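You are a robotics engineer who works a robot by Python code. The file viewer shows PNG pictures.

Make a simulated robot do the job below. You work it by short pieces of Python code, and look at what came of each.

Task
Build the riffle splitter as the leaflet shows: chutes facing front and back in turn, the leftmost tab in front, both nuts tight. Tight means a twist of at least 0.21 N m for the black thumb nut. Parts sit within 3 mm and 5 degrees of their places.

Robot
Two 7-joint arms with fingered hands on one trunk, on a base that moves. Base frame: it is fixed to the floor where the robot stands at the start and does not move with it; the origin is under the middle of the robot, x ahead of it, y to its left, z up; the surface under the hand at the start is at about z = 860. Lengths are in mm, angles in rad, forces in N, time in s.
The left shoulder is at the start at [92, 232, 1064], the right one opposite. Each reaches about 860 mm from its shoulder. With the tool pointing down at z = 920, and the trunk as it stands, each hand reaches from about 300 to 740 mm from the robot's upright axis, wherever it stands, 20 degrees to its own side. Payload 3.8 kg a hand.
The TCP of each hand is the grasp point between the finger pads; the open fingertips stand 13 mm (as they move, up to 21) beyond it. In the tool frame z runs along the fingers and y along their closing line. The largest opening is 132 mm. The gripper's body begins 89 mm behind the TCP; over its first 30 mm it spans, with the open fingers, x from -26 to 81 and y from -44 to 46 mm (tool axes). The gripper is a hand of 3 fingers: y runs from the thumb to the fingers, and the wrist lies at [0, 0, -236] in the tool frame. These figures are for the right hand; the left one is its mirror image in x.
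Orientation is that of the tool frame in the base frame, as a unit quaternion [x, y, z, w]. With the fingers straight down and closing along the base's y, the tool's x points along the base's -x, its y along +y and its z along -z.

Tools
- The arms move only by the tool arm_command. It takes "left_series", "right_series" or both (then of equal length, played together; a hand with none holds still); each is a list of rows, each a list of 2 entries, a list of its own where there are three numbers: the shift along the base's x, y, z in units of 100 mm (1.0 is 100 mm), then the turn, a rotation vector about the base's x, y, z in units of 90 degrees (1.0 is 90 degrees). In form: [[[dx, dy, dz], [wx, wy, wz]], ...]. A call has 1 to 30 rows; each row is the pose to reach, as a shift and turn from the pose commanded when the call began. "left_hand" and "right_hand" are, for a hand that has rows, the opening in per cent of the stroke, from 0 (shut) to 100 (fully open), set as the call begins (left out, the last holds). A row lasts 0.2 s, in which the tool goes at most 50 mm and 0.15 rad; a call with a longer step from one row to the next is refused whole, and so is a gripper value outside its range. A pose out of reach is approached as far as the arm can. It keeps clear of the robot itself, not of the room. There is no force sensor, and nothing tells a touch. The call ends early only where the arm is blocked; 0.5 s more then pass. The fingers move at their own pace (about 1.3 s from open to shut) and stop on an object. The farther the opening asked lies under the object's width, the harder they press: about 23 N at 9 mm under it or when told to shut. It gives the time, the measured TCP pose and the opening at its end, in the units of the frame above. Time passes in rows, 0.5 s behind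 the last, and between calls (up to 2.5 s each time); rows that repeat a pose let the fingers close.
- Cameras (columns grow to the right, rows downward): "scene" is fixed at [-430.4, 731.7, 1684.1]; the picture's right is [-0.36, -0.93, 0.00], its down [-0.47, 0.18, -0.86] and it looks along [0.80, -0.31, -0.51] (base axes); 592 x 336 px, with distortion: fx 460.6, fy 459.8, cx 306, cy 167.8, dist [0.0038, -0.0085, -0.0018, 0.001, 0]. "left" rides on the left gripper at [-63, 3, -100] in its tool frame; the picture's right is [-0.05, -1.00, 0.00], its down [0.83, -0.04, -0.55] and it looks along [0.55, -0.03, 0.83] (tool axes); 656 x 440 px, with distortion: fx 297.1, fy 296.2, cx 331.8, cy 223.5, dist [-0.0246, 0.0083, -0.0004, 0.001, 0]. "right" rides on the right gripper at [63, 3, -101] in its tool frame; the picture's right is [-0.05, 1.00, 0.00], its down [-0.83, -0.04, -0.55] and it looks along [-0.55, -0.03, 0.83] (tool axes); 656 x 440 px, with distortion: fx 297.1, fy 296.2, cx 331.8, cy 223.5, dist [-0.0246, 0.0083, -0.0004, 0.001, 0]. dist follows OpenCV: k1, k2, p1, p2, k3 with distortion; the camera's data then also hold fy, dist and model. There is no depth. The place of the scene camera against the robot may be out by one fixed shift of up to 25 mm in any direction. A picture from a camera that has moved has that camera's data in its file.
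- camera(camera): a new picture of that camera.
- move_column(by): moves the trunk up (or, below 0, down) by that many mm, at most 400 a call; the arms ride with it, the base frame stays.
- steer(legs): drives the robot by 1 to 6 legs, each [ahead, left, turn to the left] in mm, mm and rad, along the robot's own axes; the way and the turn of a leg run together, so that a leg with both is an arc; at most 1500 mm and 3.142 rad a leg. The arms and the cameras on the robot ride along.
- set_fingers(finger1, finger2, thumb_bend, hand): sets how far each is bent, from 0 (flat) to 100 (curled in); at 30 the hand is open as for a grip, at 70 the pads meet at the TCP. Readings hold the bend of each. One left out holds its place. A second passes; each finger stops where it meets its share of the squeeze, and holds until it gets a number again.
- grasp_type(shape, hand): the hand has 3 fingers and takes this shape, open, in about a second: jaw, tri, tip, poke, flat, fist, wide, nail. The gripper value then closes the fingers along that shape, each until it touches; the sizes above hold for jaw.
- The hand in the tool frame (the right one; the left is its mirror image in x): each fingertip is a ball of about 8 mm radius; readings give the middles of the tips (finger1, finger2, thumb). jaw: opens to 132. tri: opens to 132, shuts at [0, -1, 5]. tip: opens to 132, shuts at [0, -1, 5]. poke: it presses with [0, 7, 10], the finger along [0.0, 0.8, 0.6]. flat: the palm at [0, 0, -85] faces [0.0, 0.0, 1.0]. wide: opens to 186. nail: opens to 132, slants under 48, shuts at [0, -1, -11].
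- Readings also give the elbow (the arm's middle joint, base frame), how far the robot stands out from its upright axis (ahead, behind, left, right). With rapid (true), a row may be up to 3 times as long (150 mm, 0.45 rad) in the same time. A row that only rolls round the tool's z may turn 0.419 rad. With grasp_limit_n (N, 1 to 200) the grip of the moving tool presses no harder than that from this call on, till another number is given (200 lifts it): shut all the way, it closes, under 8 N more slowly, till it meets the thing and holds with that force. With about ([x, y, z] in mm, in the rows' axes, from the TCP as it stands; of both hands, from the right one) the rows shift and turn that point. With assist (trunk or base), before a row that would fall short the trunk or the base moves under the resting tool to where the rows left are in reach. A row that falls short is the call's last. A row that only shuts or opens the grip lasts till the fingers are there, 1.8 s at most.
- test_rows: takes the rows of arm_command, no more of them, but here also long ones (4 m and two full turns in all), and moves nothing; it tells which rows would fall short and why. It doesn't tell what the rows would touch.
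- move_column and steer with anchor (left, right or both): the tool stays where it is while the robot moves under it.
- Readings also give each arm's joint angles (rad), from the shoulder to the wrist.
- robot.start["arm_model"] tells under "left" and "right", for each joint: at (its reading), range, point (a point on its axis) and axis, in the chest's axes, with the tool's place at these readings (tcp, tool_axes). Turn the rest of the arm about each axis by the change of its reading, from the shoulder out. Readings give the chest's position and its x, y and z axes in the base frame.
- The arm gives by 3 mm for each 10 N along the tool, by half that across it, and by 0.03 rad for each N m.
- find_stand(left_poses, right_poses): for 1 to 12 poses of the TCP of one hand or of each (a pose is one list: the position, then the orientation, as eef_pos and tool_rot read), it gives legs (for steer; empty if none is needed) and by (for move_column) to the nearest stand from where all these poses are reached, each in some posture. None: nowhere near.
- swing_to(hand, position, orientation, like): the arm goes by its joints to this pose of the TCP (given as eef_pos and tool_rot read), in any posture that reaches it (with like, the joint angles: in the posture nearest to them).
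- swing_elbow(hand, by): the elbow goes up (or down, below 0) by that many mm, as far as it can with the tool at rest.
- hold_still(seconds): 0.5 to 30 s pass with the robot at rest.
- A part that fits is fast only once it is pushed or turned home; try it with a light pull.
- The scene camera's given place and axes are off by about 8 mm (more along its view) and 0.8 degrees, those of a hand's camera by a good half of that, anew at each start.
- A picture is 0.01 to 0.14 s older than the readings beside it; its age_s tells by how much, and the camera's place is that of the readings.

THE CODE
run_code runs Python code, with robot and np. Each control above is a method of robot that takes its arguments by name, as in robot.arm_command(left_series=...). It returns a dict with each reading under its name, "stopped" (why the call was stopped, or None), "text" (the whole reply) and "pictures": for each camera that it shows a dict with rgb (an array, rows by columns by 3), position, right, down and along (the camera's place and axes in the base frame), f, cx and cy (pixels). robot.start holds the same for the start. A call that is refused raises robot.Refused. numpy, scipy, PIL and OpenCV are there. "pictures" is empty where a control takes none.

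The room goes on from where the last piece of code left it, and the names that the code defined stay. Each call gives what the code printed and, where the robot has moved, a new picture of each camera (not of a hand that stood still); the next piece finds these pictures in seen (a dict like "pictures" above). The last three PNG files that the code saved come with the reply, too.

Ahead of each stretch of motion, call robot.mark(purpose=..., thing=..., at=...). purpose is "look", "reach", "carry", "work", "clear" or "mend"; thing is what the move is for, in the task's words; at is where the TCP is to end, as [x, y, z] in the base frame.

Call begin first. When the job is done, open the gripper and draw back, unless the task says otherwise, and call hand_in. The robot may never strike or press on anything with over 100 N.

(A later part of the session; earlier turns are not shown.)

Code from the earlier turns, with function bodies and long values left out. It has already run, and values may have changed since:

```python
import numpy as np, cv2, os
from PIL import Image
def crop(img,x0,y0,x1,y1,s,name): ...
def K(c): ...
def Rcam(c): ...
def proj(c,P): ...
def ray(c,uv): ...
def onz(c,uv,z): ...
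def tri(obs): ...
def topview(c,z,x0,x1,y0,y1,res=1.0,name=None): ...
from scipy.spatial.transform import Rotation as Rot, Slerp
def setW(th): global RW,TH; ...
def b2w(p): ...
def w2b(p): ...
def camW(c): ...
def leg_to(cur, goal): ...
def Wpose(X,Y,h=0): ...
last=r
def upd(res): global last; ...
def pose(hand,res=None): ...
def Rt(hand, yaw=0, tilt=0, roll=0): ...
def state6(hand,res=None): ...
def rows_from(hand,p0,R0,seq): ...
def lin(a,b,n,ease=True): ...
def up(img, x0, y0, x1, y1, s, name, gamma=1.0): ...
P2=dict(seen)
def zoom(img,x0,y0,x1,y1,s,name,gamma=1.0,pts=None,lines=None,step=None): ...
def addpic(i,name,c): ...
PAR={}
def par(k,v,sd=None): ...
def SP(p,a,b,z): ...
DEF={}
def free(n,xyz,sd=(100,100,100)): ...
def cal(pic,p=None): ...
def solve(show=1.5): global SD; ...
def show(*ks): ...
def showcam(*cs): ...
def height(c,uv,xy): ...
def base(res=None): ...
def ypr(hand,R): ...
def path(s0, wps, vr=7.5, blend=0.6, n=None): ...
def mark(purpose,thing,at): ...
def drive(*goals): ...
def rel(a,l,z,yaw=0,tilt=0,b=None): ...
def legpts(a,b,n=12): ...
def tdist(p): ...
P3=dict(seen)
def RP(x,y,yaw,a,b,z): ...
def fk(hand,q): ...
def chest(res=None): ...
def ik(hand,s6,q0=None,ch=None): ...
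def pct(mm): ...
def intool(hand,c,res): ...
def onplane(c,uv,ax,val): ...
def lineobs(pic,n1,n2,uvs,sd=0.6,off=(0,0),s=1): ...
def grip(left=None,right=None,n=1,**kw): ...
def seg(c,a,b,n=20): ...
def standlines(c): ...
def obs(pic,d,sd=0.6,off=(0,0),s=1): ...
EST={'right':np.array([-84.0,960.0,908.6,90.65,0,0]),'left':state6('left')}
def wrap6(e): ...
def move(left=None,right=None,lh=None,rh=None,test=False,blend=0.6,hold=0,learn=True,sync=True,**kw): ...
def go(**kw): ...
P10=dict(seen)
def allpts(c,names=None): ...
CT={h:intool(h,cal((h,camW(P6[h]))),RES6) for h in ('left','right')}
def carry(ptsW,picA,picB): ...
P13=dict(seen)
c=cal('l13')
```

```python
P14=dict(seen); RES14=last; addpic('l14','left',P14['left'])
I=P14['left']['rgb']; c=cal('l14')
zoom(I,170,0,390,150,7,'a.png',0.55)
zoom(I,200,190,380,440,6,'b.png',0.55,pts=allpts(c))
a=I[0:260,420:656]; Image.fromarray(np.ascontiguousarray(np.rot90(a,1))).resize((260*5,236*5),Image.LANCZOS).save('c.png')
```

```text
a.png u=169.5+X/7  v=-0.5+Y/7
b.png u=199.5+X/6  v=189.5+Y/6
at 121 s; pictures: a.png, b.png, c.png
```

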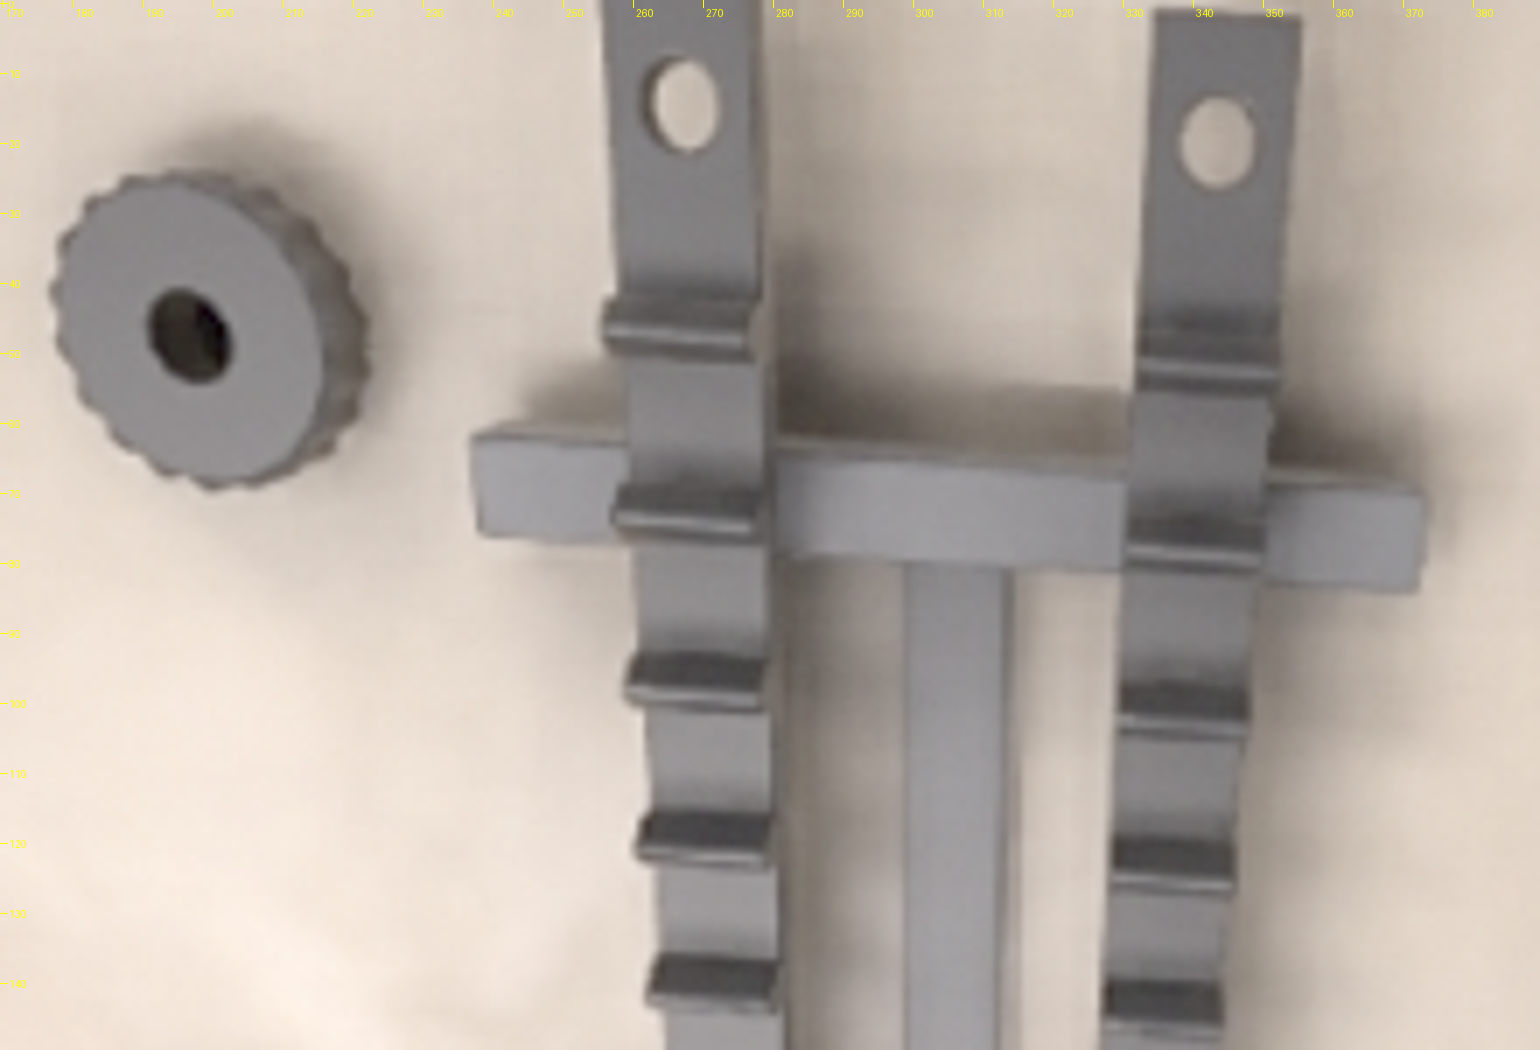

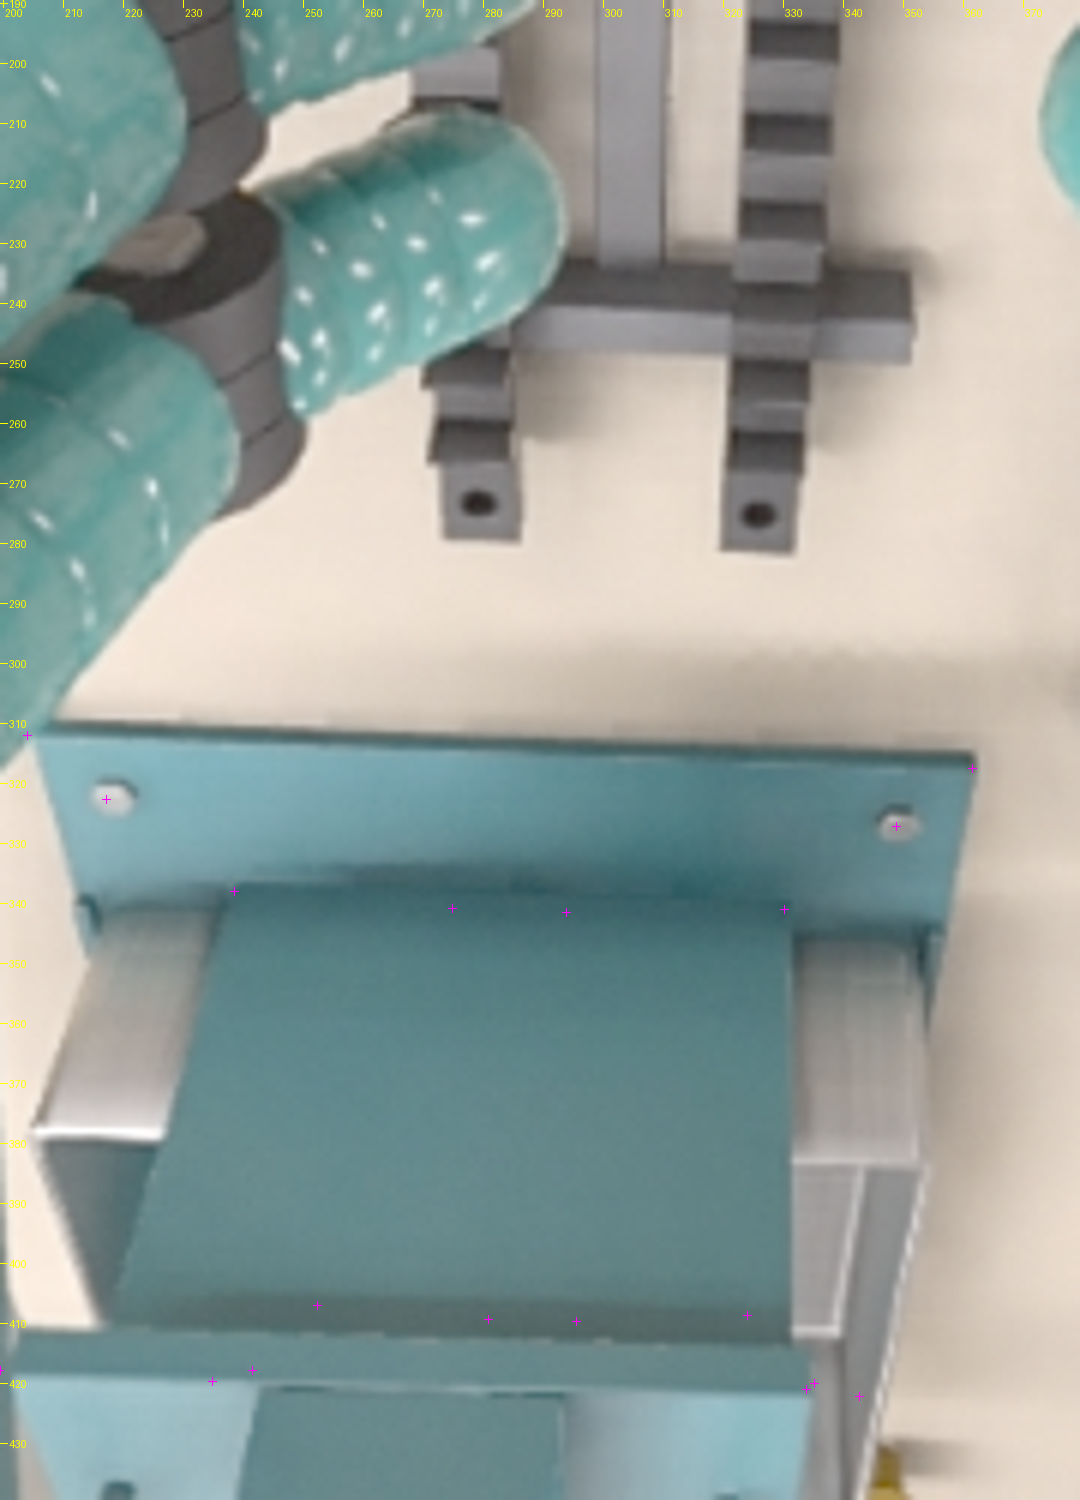

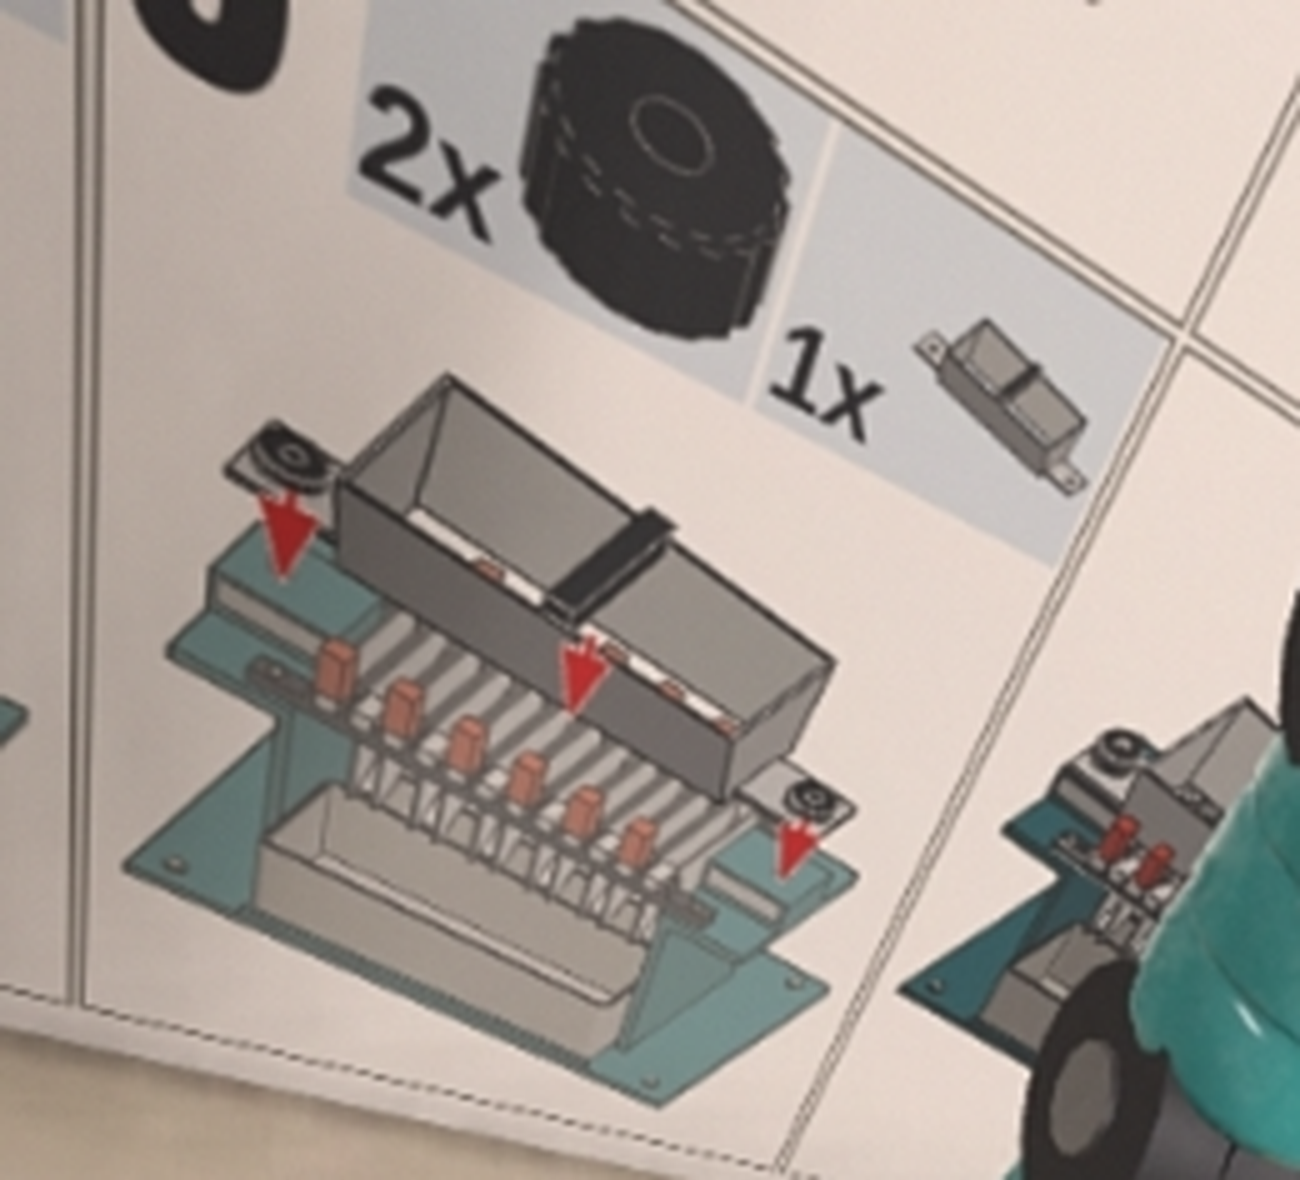

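```python
par('zc',884,10); par('cw',7,3); par('cl',124,6); par('tp',16,2); par('th',8,5)
for nm,x in (('K1',-88),('K2',-141)):
    par(nm+'x',x,20); par(nm+'y',1318,20); par(nm+'yaw',0,0.1)
    for fb,sb in (('R',-1),('L',1)):
        DEF[nm+'h'+fb]=lambda p,nm=nm,sb=sb:RP(p[nm+'x'],p[nm+'y'],p[nm+'yaw'],0,sb*p['bp'],p['zc'])
        for fa,sa in (('F',-1),('B',1)):
            DEF[nm+fa+fb]=lambda p,nm=nm,sa=sa,sb=sb:RP(p[nm+'x'],p[nm+'y'],p[nm+'yaw'],sa*p['cw'],sb*p['cl'],p['zc'])
    for k in range(13):
        DEF[f'{nm}t{k}']=lambda p,nm=nm,k=k:RP(p[nm+'x'],p[nm+'y'],p[nm+'yaw'],0,(6-k)*p['tp'],p['zc']+p['th'])
free('nut1',(-190,1412,875))
obs('l14',dict(K1hL=(1218,142),K2hL=(680,104),K1FL=(1156,9),K1BL=(1301,16),K1t0=(1208,376),K1t1=(1195,552),K1t2=(1183,722),K1t3=(1172,879),K2t0=(676,334),K2t1=(685,519),K2t2=(694,690),K2t3=(703,849),nut1=(190,335)),off=(169.5,-.5),s=7)
obs('l14',dict(K1hR=(758,514),K2hR=(479,503),K1FR=(720,550),K1BR=(794,553),K2FR=(444,539),K2BR=(521,542),K1t12=(766,470),K2t12=(469,461),boltFL=(113,799),boltBL=(898,828),baseBL=(975,768)),off=(199.5,189.5),s=6)
obs('l2',dict(K1hL=(1337,68),K1BL=(1381,116)),off=(119.5,-.5),s=5)
obs('r10',dict(nut1=(1017,641),K1BL=(327,825),K1FL=(409,823),K2BL=(643,818)),0.8,off=(304.5,319.5),s=12)
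solve()
show(*'K1x K1y K1yaw K2x K2y K2yaw zc cw cl tp th bp zt zs'.split()); print(DEF['nut1'](PAR)); showcam('left')
c=cal('l14')
print('cross bar',onz(c,[(237,61.5),(372.5,69.5)],876),'hole dia',np.diff(onz(c,[(338,20),(349,20)],PAR['zc']),axis=0))
print('nut dia',np.diff(onz(c,[(177,44),(215,50)],PAR['nut1.2']),axis=0))
print('cap',tri([(cal('r10'),(405.6,346.8)),(cal('s3'),(167,142))]))
CT['left']=intool('left',cal(('left',camW(P14['left']))),RES14)
print(onplane(CT['left'],[(214,172),(120,225),(188,175)],0,-21),onplane(CT['left'],[(436,215),(537,273)],0,-10))
```

```text
res l2 boltBL [-0.3 -1.6]
  res s3 gFR [-1.6 -0. ]
  res l5 ring2 [ 3.1 -0.2]
cost 67.4 n 472
K1x=-88.3±0.7, K1y=1318.1±0.8, K1yaw=-0.0014±0.0027, K2x=-138.5±0.7, K2y=1318.4±0.8, K2yaw=-0.0013±0.0029, zc=882.7±1.8, cw=6.7±0.2, cl=124.4±0.5, tp=16.1±0.1, th=8.4±0.7, bp=114.5±0.4, zt=860.5±1.9, zs=989.2±1.6
[-190.9 1410.8  873.4]
left_t0=-0.4±0.7, left_t1=0.9±1.2, left_t2=3.1±1.4, left_r0=-0.0029±0.0019, left_r1=0.0066±0.0020, left_r2=-0.0036±0.0020
cross bar [[-162.5 1403.6  876. ]
 [ -64.5 1403.9  876. ]] hole dia [[7.2 0.4 0. ]]
nut dia [[26.4 -2.4  0. ]]
cap (array([-205.2, 1294.6,  896.5]), [array([0. , 0.1]), array([0., 0.])])
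[[-21.   35.9 -13. ]
 [-21.   47.2 -43.2]
 [-21.   42.7 -16. ]] [[-10.  -36.3 -14. ]
 [-10.  -55.5 -40.9]]
at 121 s; pictures: none, as the robot has not moved
```

```python
go(left=[([-88,1320,930,-90.1,0,0],35),([-88,1318.1,884.5,-90.1,0,0],14)],lh=pct(25))
```

```text
left 8 rows est [ -88.1 1318.1  884.3  -90.    -0.     0. ] reading off [-0.5  0.2 -0.8  0.3 -0.2  0.2] open 25.3 t 123.3
at 123 s; pictures: scene, left
```

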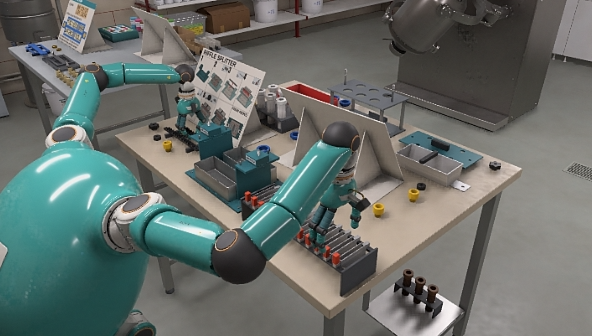

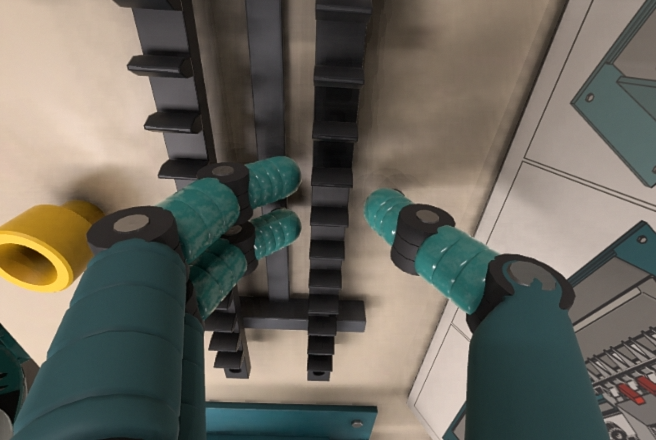

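```python
P15=dict(seen); RES15=last; addpic('l15','left',P15['left'])
grip(left=0)
P16={'left':robot.camera(camera='left')['pictures']['left']}; RES16=last; addpic('l16','left',P16['left'])
if 8<last['left_opening']<18:
    mark('carry','back comb bar',[-87,959,998])
    go(left=[([-88,1318,910,-90,0,0],14),([-88,1290,1050,-90,0,0],40),([-86.8,1000,1050,-90,0,0],45),([-86.8,958.9,1035,-90,0,0],25),([-86.8,958.9,1019,-90,0,0],12)])
zoom(P15['left']['rgb'],200,290,400,440,7,'a.png',0.5)
zoom(P16['left']['rgb'],200,290,400,440,7,'b.png',0.5)
```

```text
left [ -88.7 1318.4  884.1  -89.8   -0.1    0.1] open 11.1 [[-12.6, 11.3, 4.8], [11.9, 12.1, 5.0], [0.4, -13.8, 3.4]] None t 124.7
left 17 rows est [ -86.7  958.9 1019.1  -90.     0.    -0. ] reading off [ 0.5  0.   0.4  0.1  0.1 -0.1] open 11.0 t 128.5
a.png u=199.5+X/7  v=289.5+Y/7
b.png u=199.5+X/7  v=289.5+Y/7
at 128 s; pictures: scene, left, a.png, b.png
```

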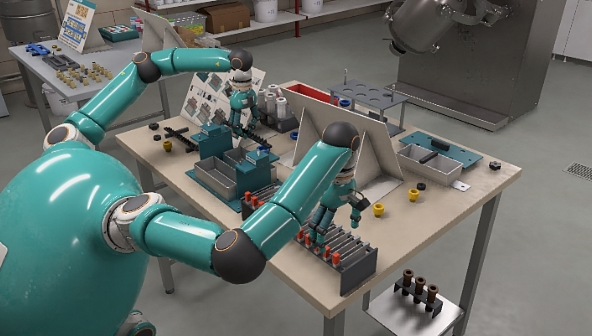

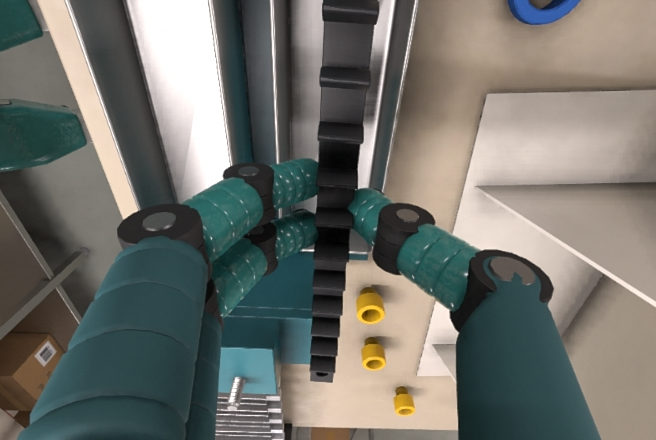

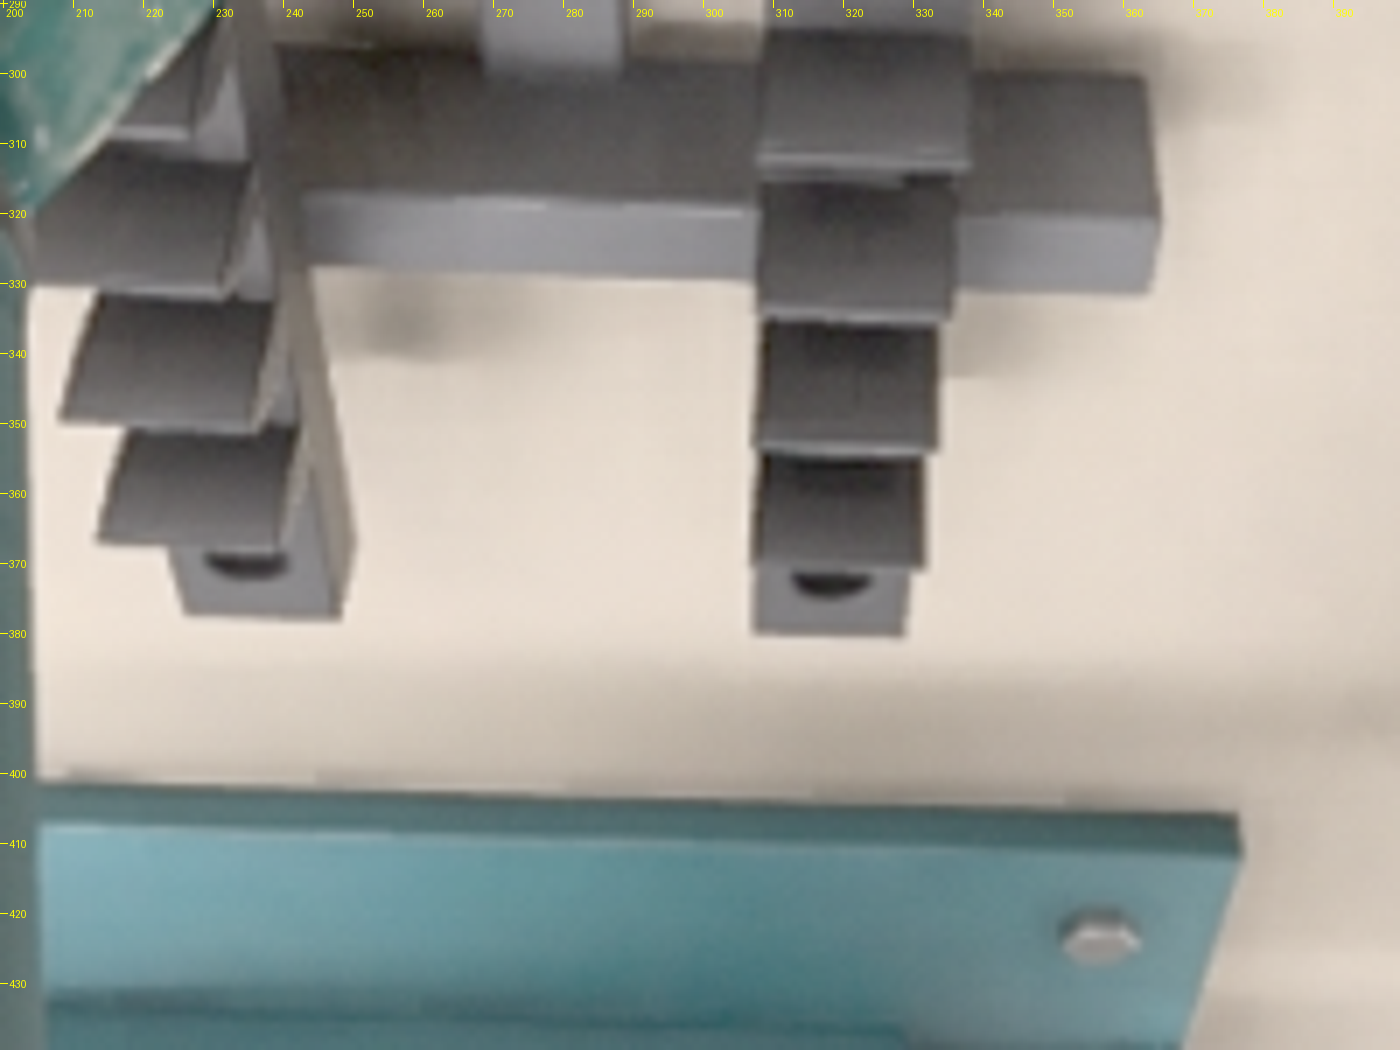

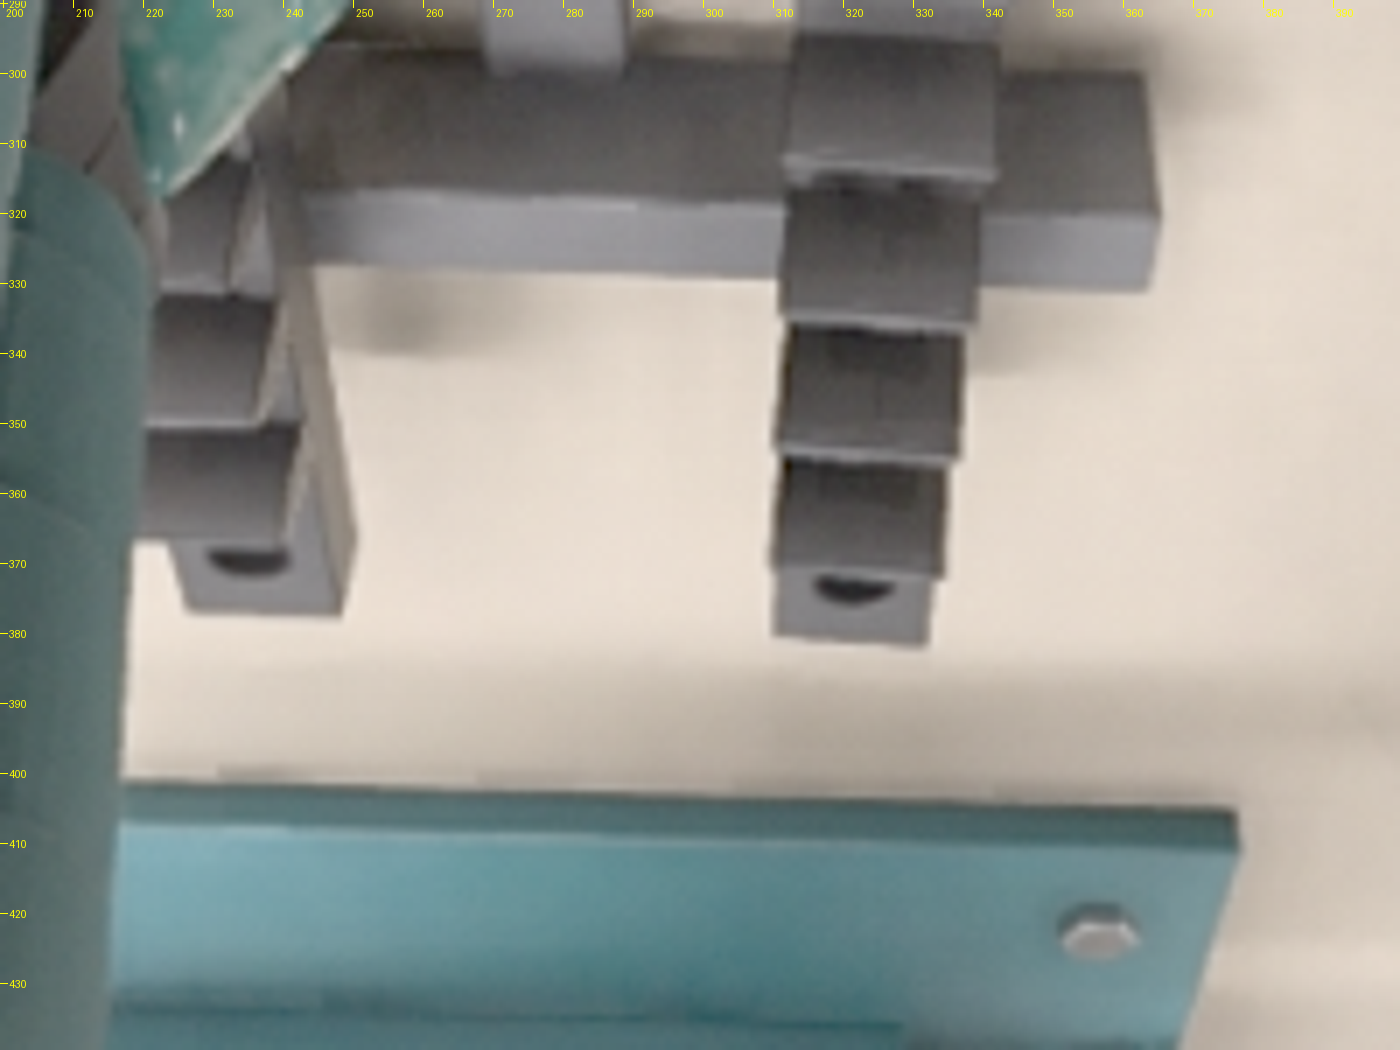

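```python
P17=dict(seen); RES17=last; addpic('l17','left',P17['left'])
c=cal('l17')
zoom(P17['left']['rgb'],200,270,400,420,7,'a.png',0.5,pts=allpts(c))
zoom(P17['left']['rgb'],300,0,400,160,7,'b.png',0.5)
zoom(P15['left']['rgb'],300,0,400,160,7,'c.png',0.5)
```

```text
a.png u=199.5+X/7  v=269.5+Y/7
b.png u=299.5+X/7  v=-0.5+Y/7
c.png u=299.5+X/7  v=-0.5+Y/7
at 128 s; pictures: a.png, b.png, c.png
```

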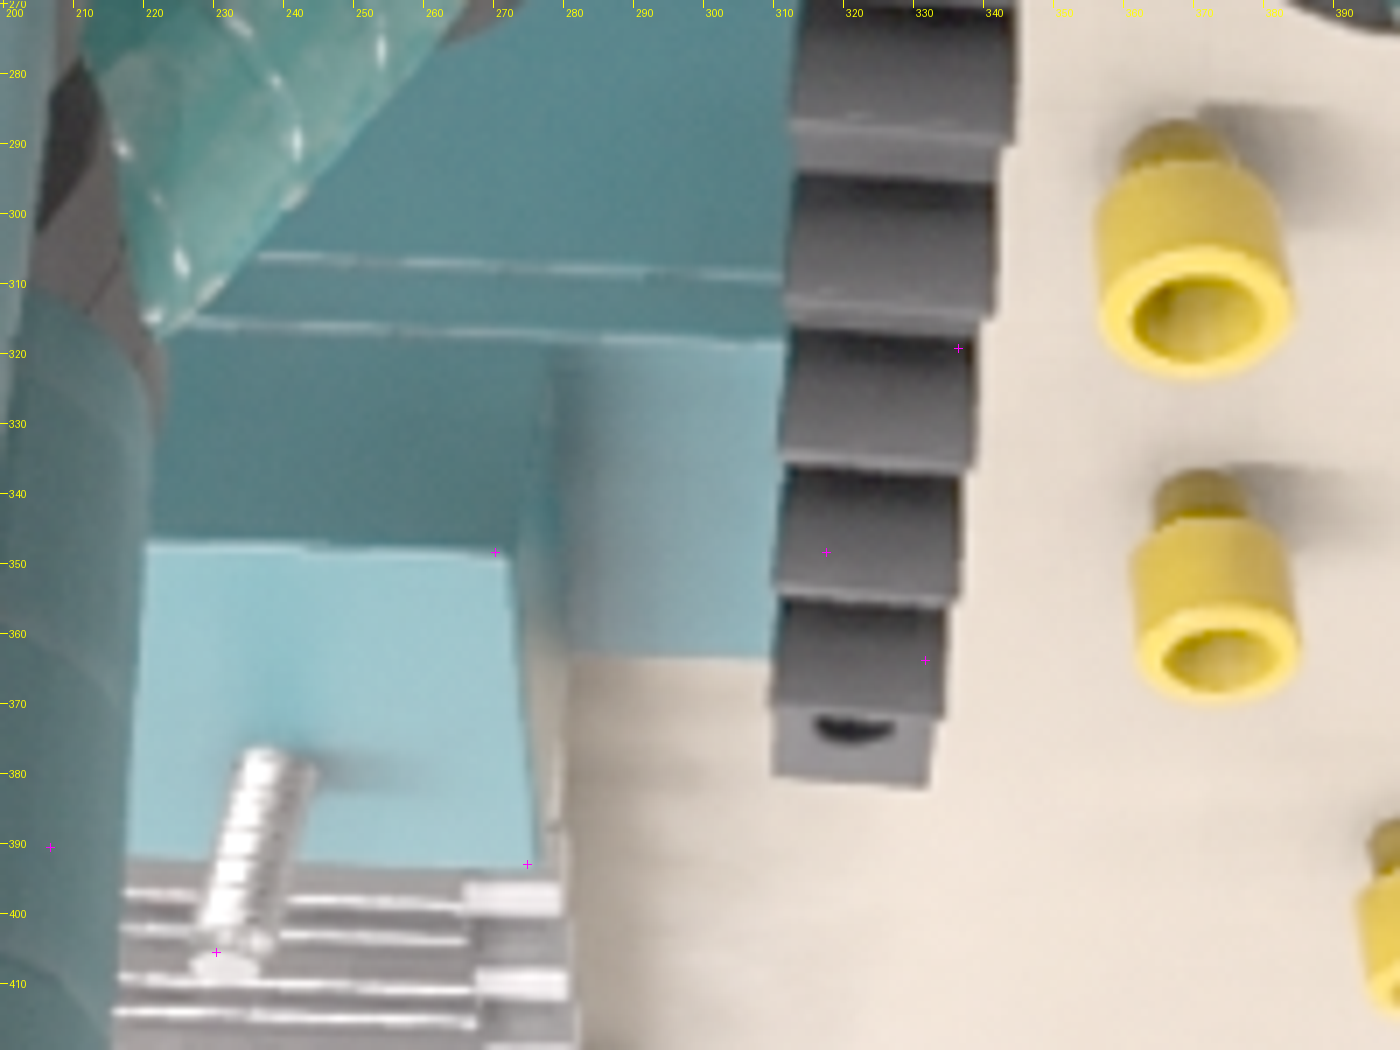

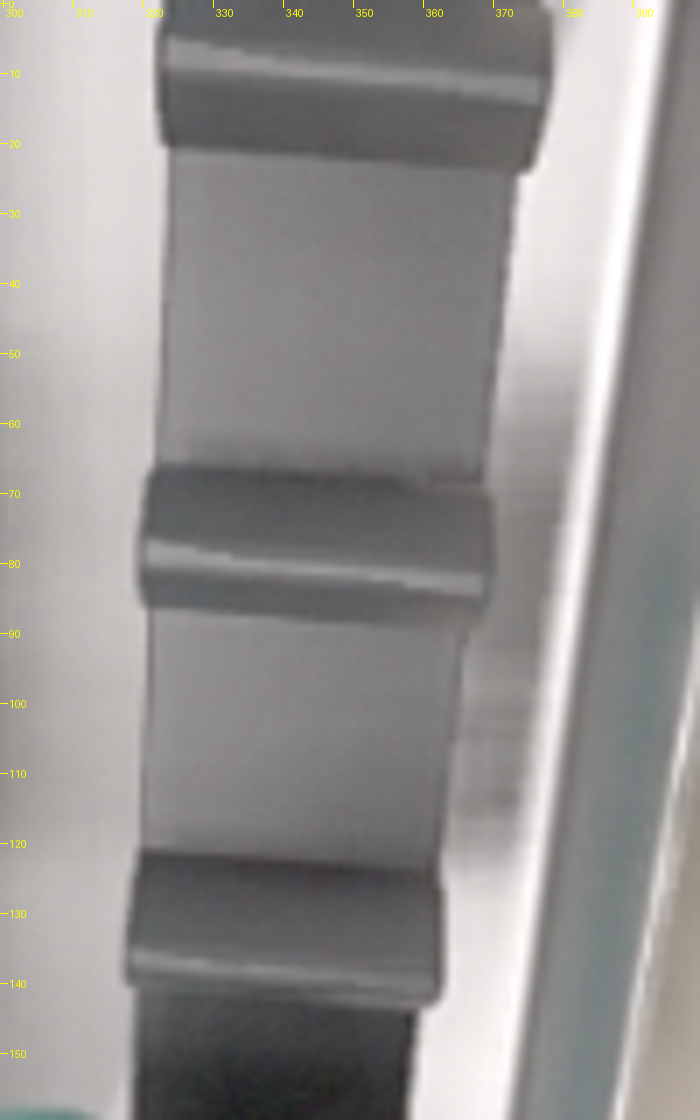

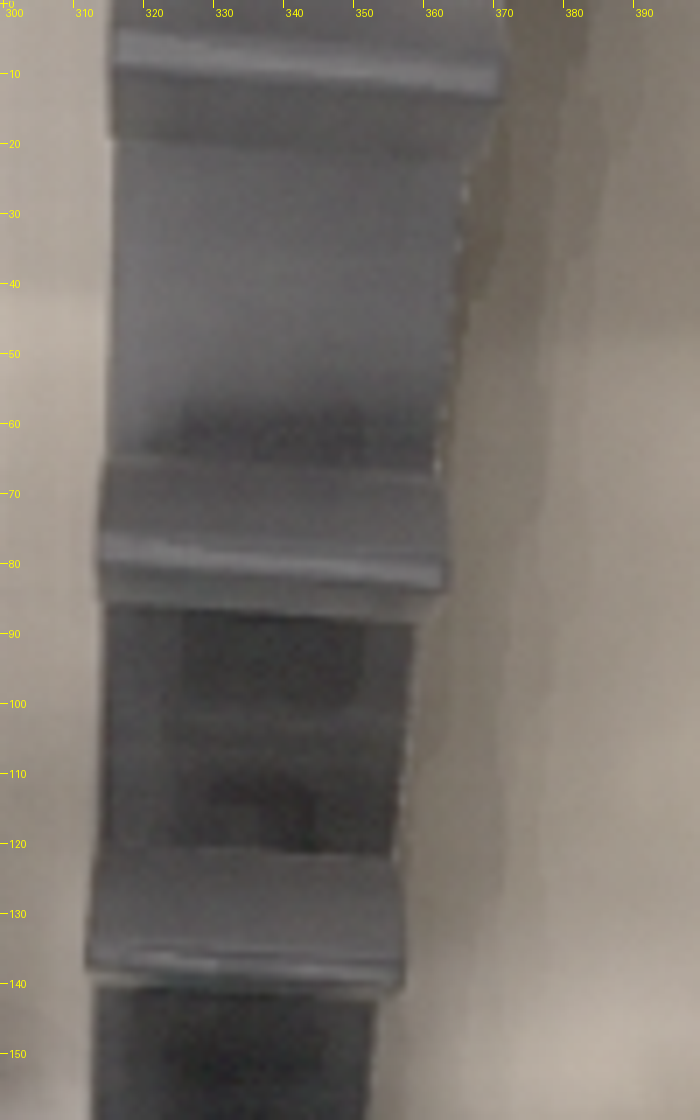

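```python
obs('l15',dict(K1FR=(753,633),K1BR=(905,637),K2FR=(186,614),K2BR=(342,619),K1t12=(838,568),K2t12=(190,545),K1t11=(845,447),baseBL=(1243,859),boltBL=(1101,945)),off=(199.5,289.5),s=7)
obs('l15',dict(K1t2=(307,65),K1t3=(272,562),K1t4=(245,968)),0.8,off=(299.5,-.5),s=7)
lineobs('l15','K1FL','K1FR',[(111,283)],off=(299.5,-.5),s=7); lineobs('l15','K1BL','K1BR',[(456,283)],off=(299.5,-.5),s=7)
def heldcomb(nm,x,y,z,dzref):
    par(nm+'x',x,20); par(nm+'y',y,20); par(nm+'z',z,10); par(nm+'yaw',0,0.1); par(nm+'rx',0,0.01); par(nm+'ry',0,0.06)
    f=lambda p,v:np.array([p[nm+'x'],p[nm+'y'],p[nm+'z']])+Rot.from_rotvec([p[nm+'rx'],p[nm+'ry'],p[nm+'yaw']]).apply(v)
    for fb,sb in (('R',-1),('L',1)):
        DEF[nm+'h'+fb]=lambda p,sb=sb:f(p,[0,sb*p['bp'],0])
        DEF[nm+'u'+fb]=lambda p,sb=sb:f(p,[0,sb*p['bp'],-7])
        for fa,sa in (('F',-1),('B',1)): DEF[nm+fa+fb]=lambda p,sa=sa,sb=sb:f(p,[sa*p['cw'],sb*p['cl'],0])
    for k in range(13): DEF[f'{nm}t{k}']=lambda p,k=k:f(p,[0,(6-k)*p['tp'],p['th']])
heldcomb('H1',-87,959,1018,0)
obs('l17',dict(H1FR=(772,775),H1BR=(928,788),H1t12=(857,712),H1t11=(867,596),bkiBR=(507,557),bkoBR=(535,869),studR=(225,967),cap4=(1198,318),cap5=(1219,660)),off=(199.5,269.5),s=7)
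obs('l17',dict(H1t2=(352,70),H1t3=(315,567),H1t4=(284,974)),0.8,off=(299.5,-.5),s=7)
lineobs('l17','H1FL','H1FR',[(165,283)],off=(299.5,-.5),s=7); lineobs('l17','H1BL','H1BR',[(504,283)],off=(299.5,-.5),s=7)
lineobs('l17','shiFR','shiBR',[(400,329),(750,345)],off=(199.5,269.5),s=7); lineobs('l17','shoFR','shoBR',[(680,657)],off=(199.5,269.5),s=7)
import time; t0=time.time(); solve(); print(time.time()-t0)
show(*'H1x H1y H1z H1yaw H1rx H1ry zc th tp cw zs zp cx cy cyaw'.split()); showcam('left'); print(np.degrees([PAR['H1rx'],PAR['H1ry'],PAR['H1yaw']]))
for s_ in 'RL': print(s_,DEF['H1u'+s_](PAR),DEF['pinB'+s_](PAR))
c=cal('l15'); print('bar thickness',height(c,(199.5+357/7,289.5+545/7),DEF['K2BR'](PAR)[:2]))
```

```text
res l2 boltBL [-0.4 -1.7]
  res s3 gFR [-1.6  0. ]
  res l3 ring2 [-1.5 -0.3]
  res l5 ring2 [ 3.1 -0.2]
cost 74.2 n 520
23.436655521392822
H1x=-84.6±0.7, H1y=959.1±0.8, H1z=1018.6±1.7, H1yaw=-0.0017±0.0033, H1rx=-0.0±0.0, H1ry=-0.0±0.0, zc=883.1±1.7, th=9.4±0.3, tp=16.0±0.1, cw=6.9±0.1, zs=989.3±1.6, zp=1003.0±1.6, cx=-138.9±0.6, cy=958.7±0.5, cyaw=0.0002±0.0018
left_t0=-0.6±0.7, left_t1=0.9±1.1, left_t2=3.5±1.3, left_r0=-0.0026±0.0017, left_r1=0.0067±0.0019, left_r2=-0.0035±0.0019
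[-0.1 -2.1 -0.1]
R [ -84.5  844.7 1011.9] [ -86.8  844.4 1003. ]
L [ -84.1 1073.4 1011.4] [ -86.9 1073.1 1003. ]
bar thickness [-131.9 1194.5  876.1]
at 128 s; pictures: none, as the robot has not moved
```

```python
e=EST['left'].copy(); x,y=e[0]-2.5,e[1]-0.3
go(left=[([x,y,1014,-89.95,0,0],4),([x,y,996.3,-89.95,0,0],3.5)],learn=False)
```

```text
left 8 rows est [-89.2 958.6 996.3 -90.    0.    0. ] reading off [ 0.3  0.2  1.1  0.   0.1 -0. ] open 11.0 t 130.2
at 130 s; pictures: scene, left
```

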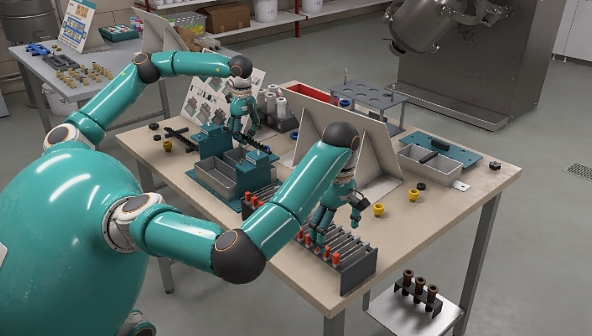

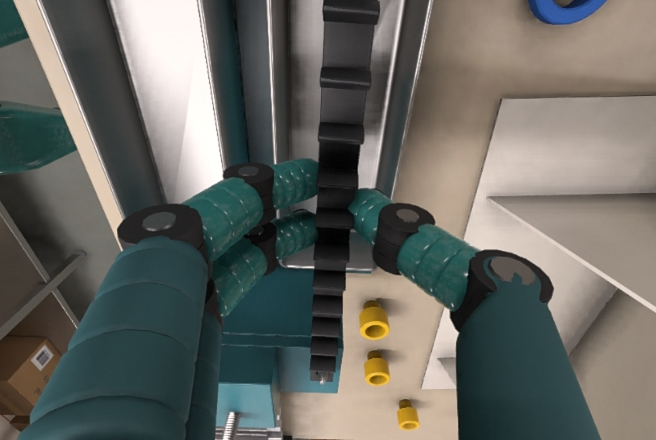

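```python
mark('clear','back comb bar',[-89,1000,1055])
grip(left=pct(25))
mark('reach','front comb bar',[-138.5,1318,884.5])
go(left=[([-89,959,1015,-90,0,0],15),([-92,985,1058,-90,0,0],35),([-120,1200,1058,-90,0,0],45),([-138.5,1318,960,-90,0,0],45),([-138.0,1318.4,935,-90,0,0],25)])
```

```text
left [-89.2 958.8 996.1 -89.9   0.1  -0.1] open 25.9 [[-11.7, 19.6, 4.7], [12.3, 20.1, 5.2], [0.3, -21.0, 3.4]] None t 131.4
left 14 rows est [-138.2 1318.6  934.9  -90.     0.    -0. ] reading off [-1.2  1.1 -0.3  0.1  0.1 -0.1] open 26.0 t 134.6
at 135 s; pictures: scene, left
```

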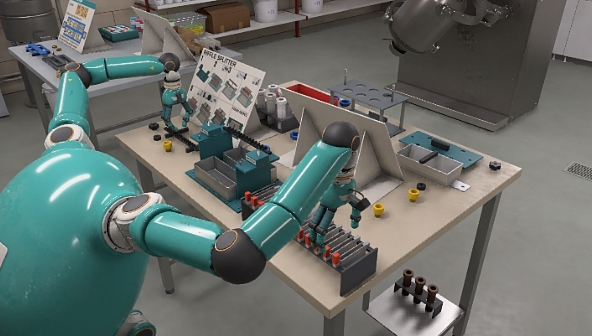

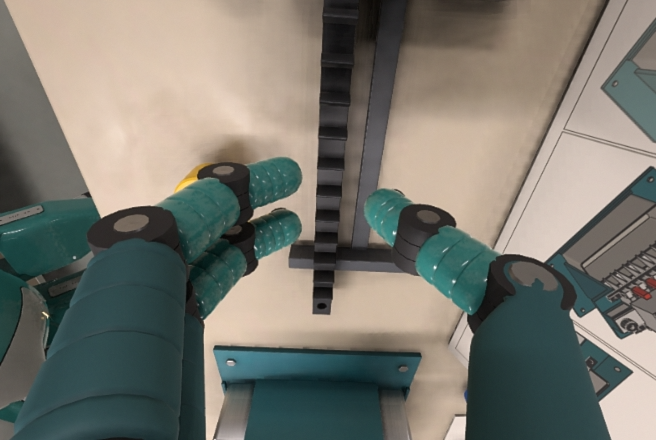

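```python
go(left=[([-138.3,1318.4,884.5,-90.05,0,0],14)])
P18={'left':robot.camera(camera='left')['pictures']['left']}
grip(left=0)
if 8<last['left_opening']<18:
    mark('carry','front comb bar',[-193,959,996])
    go(left=[([-138.3,1318,915,-90,0,0],14),([-150,1290,1050,-90,0,0],40),([-193,1000,1050,-90,0,0],45),([-193.2,958.7,1035,-90,0,0],25),([-193.2,958.7,1019,-90,0,0],12)])
    P19={'left':robot.camera(camera='left')['pictures']['left']}; RES19=last; addpic('l19','left',P19['left'])
    c=cal('l19')
    zoom(P19['left']['rgb'],270,270,470,420,7,'a.png',0.5,pts=allpts(c))
    zoom(P19['left']['rgb'],300,0,400,160,7,'b.png',0.5)
```

```text
left 5 rows est [-138.2 1318.7  884.6  -90.     0.    -0. ] reading off [ 0.3  1.3  0.5  0.1  0.1 -0. ] open 26.0 t 136.1
left [-138.  1320.1  884.7  -89.9    0.1   -0.1] open 12.1 [[-12.1, 10.9, 4.8], [11.6, 11.7, 3.8], [0.4, -14.3, 2.8]] None t 137.4
left 17 rows est [-193.3  958.8 1019.   -90.     0.    -0. ] reading off [-0.5  0.5 -0.1  0.1  0.1 -0. ] open 12.2 t 141.3
a.png u=269.5+X/7  v=269.5+Y/7
b.png u=299.5+X/7  v=-0.5+Y/7
at 141 s; pictures: scene, left, a.png, b.png
```

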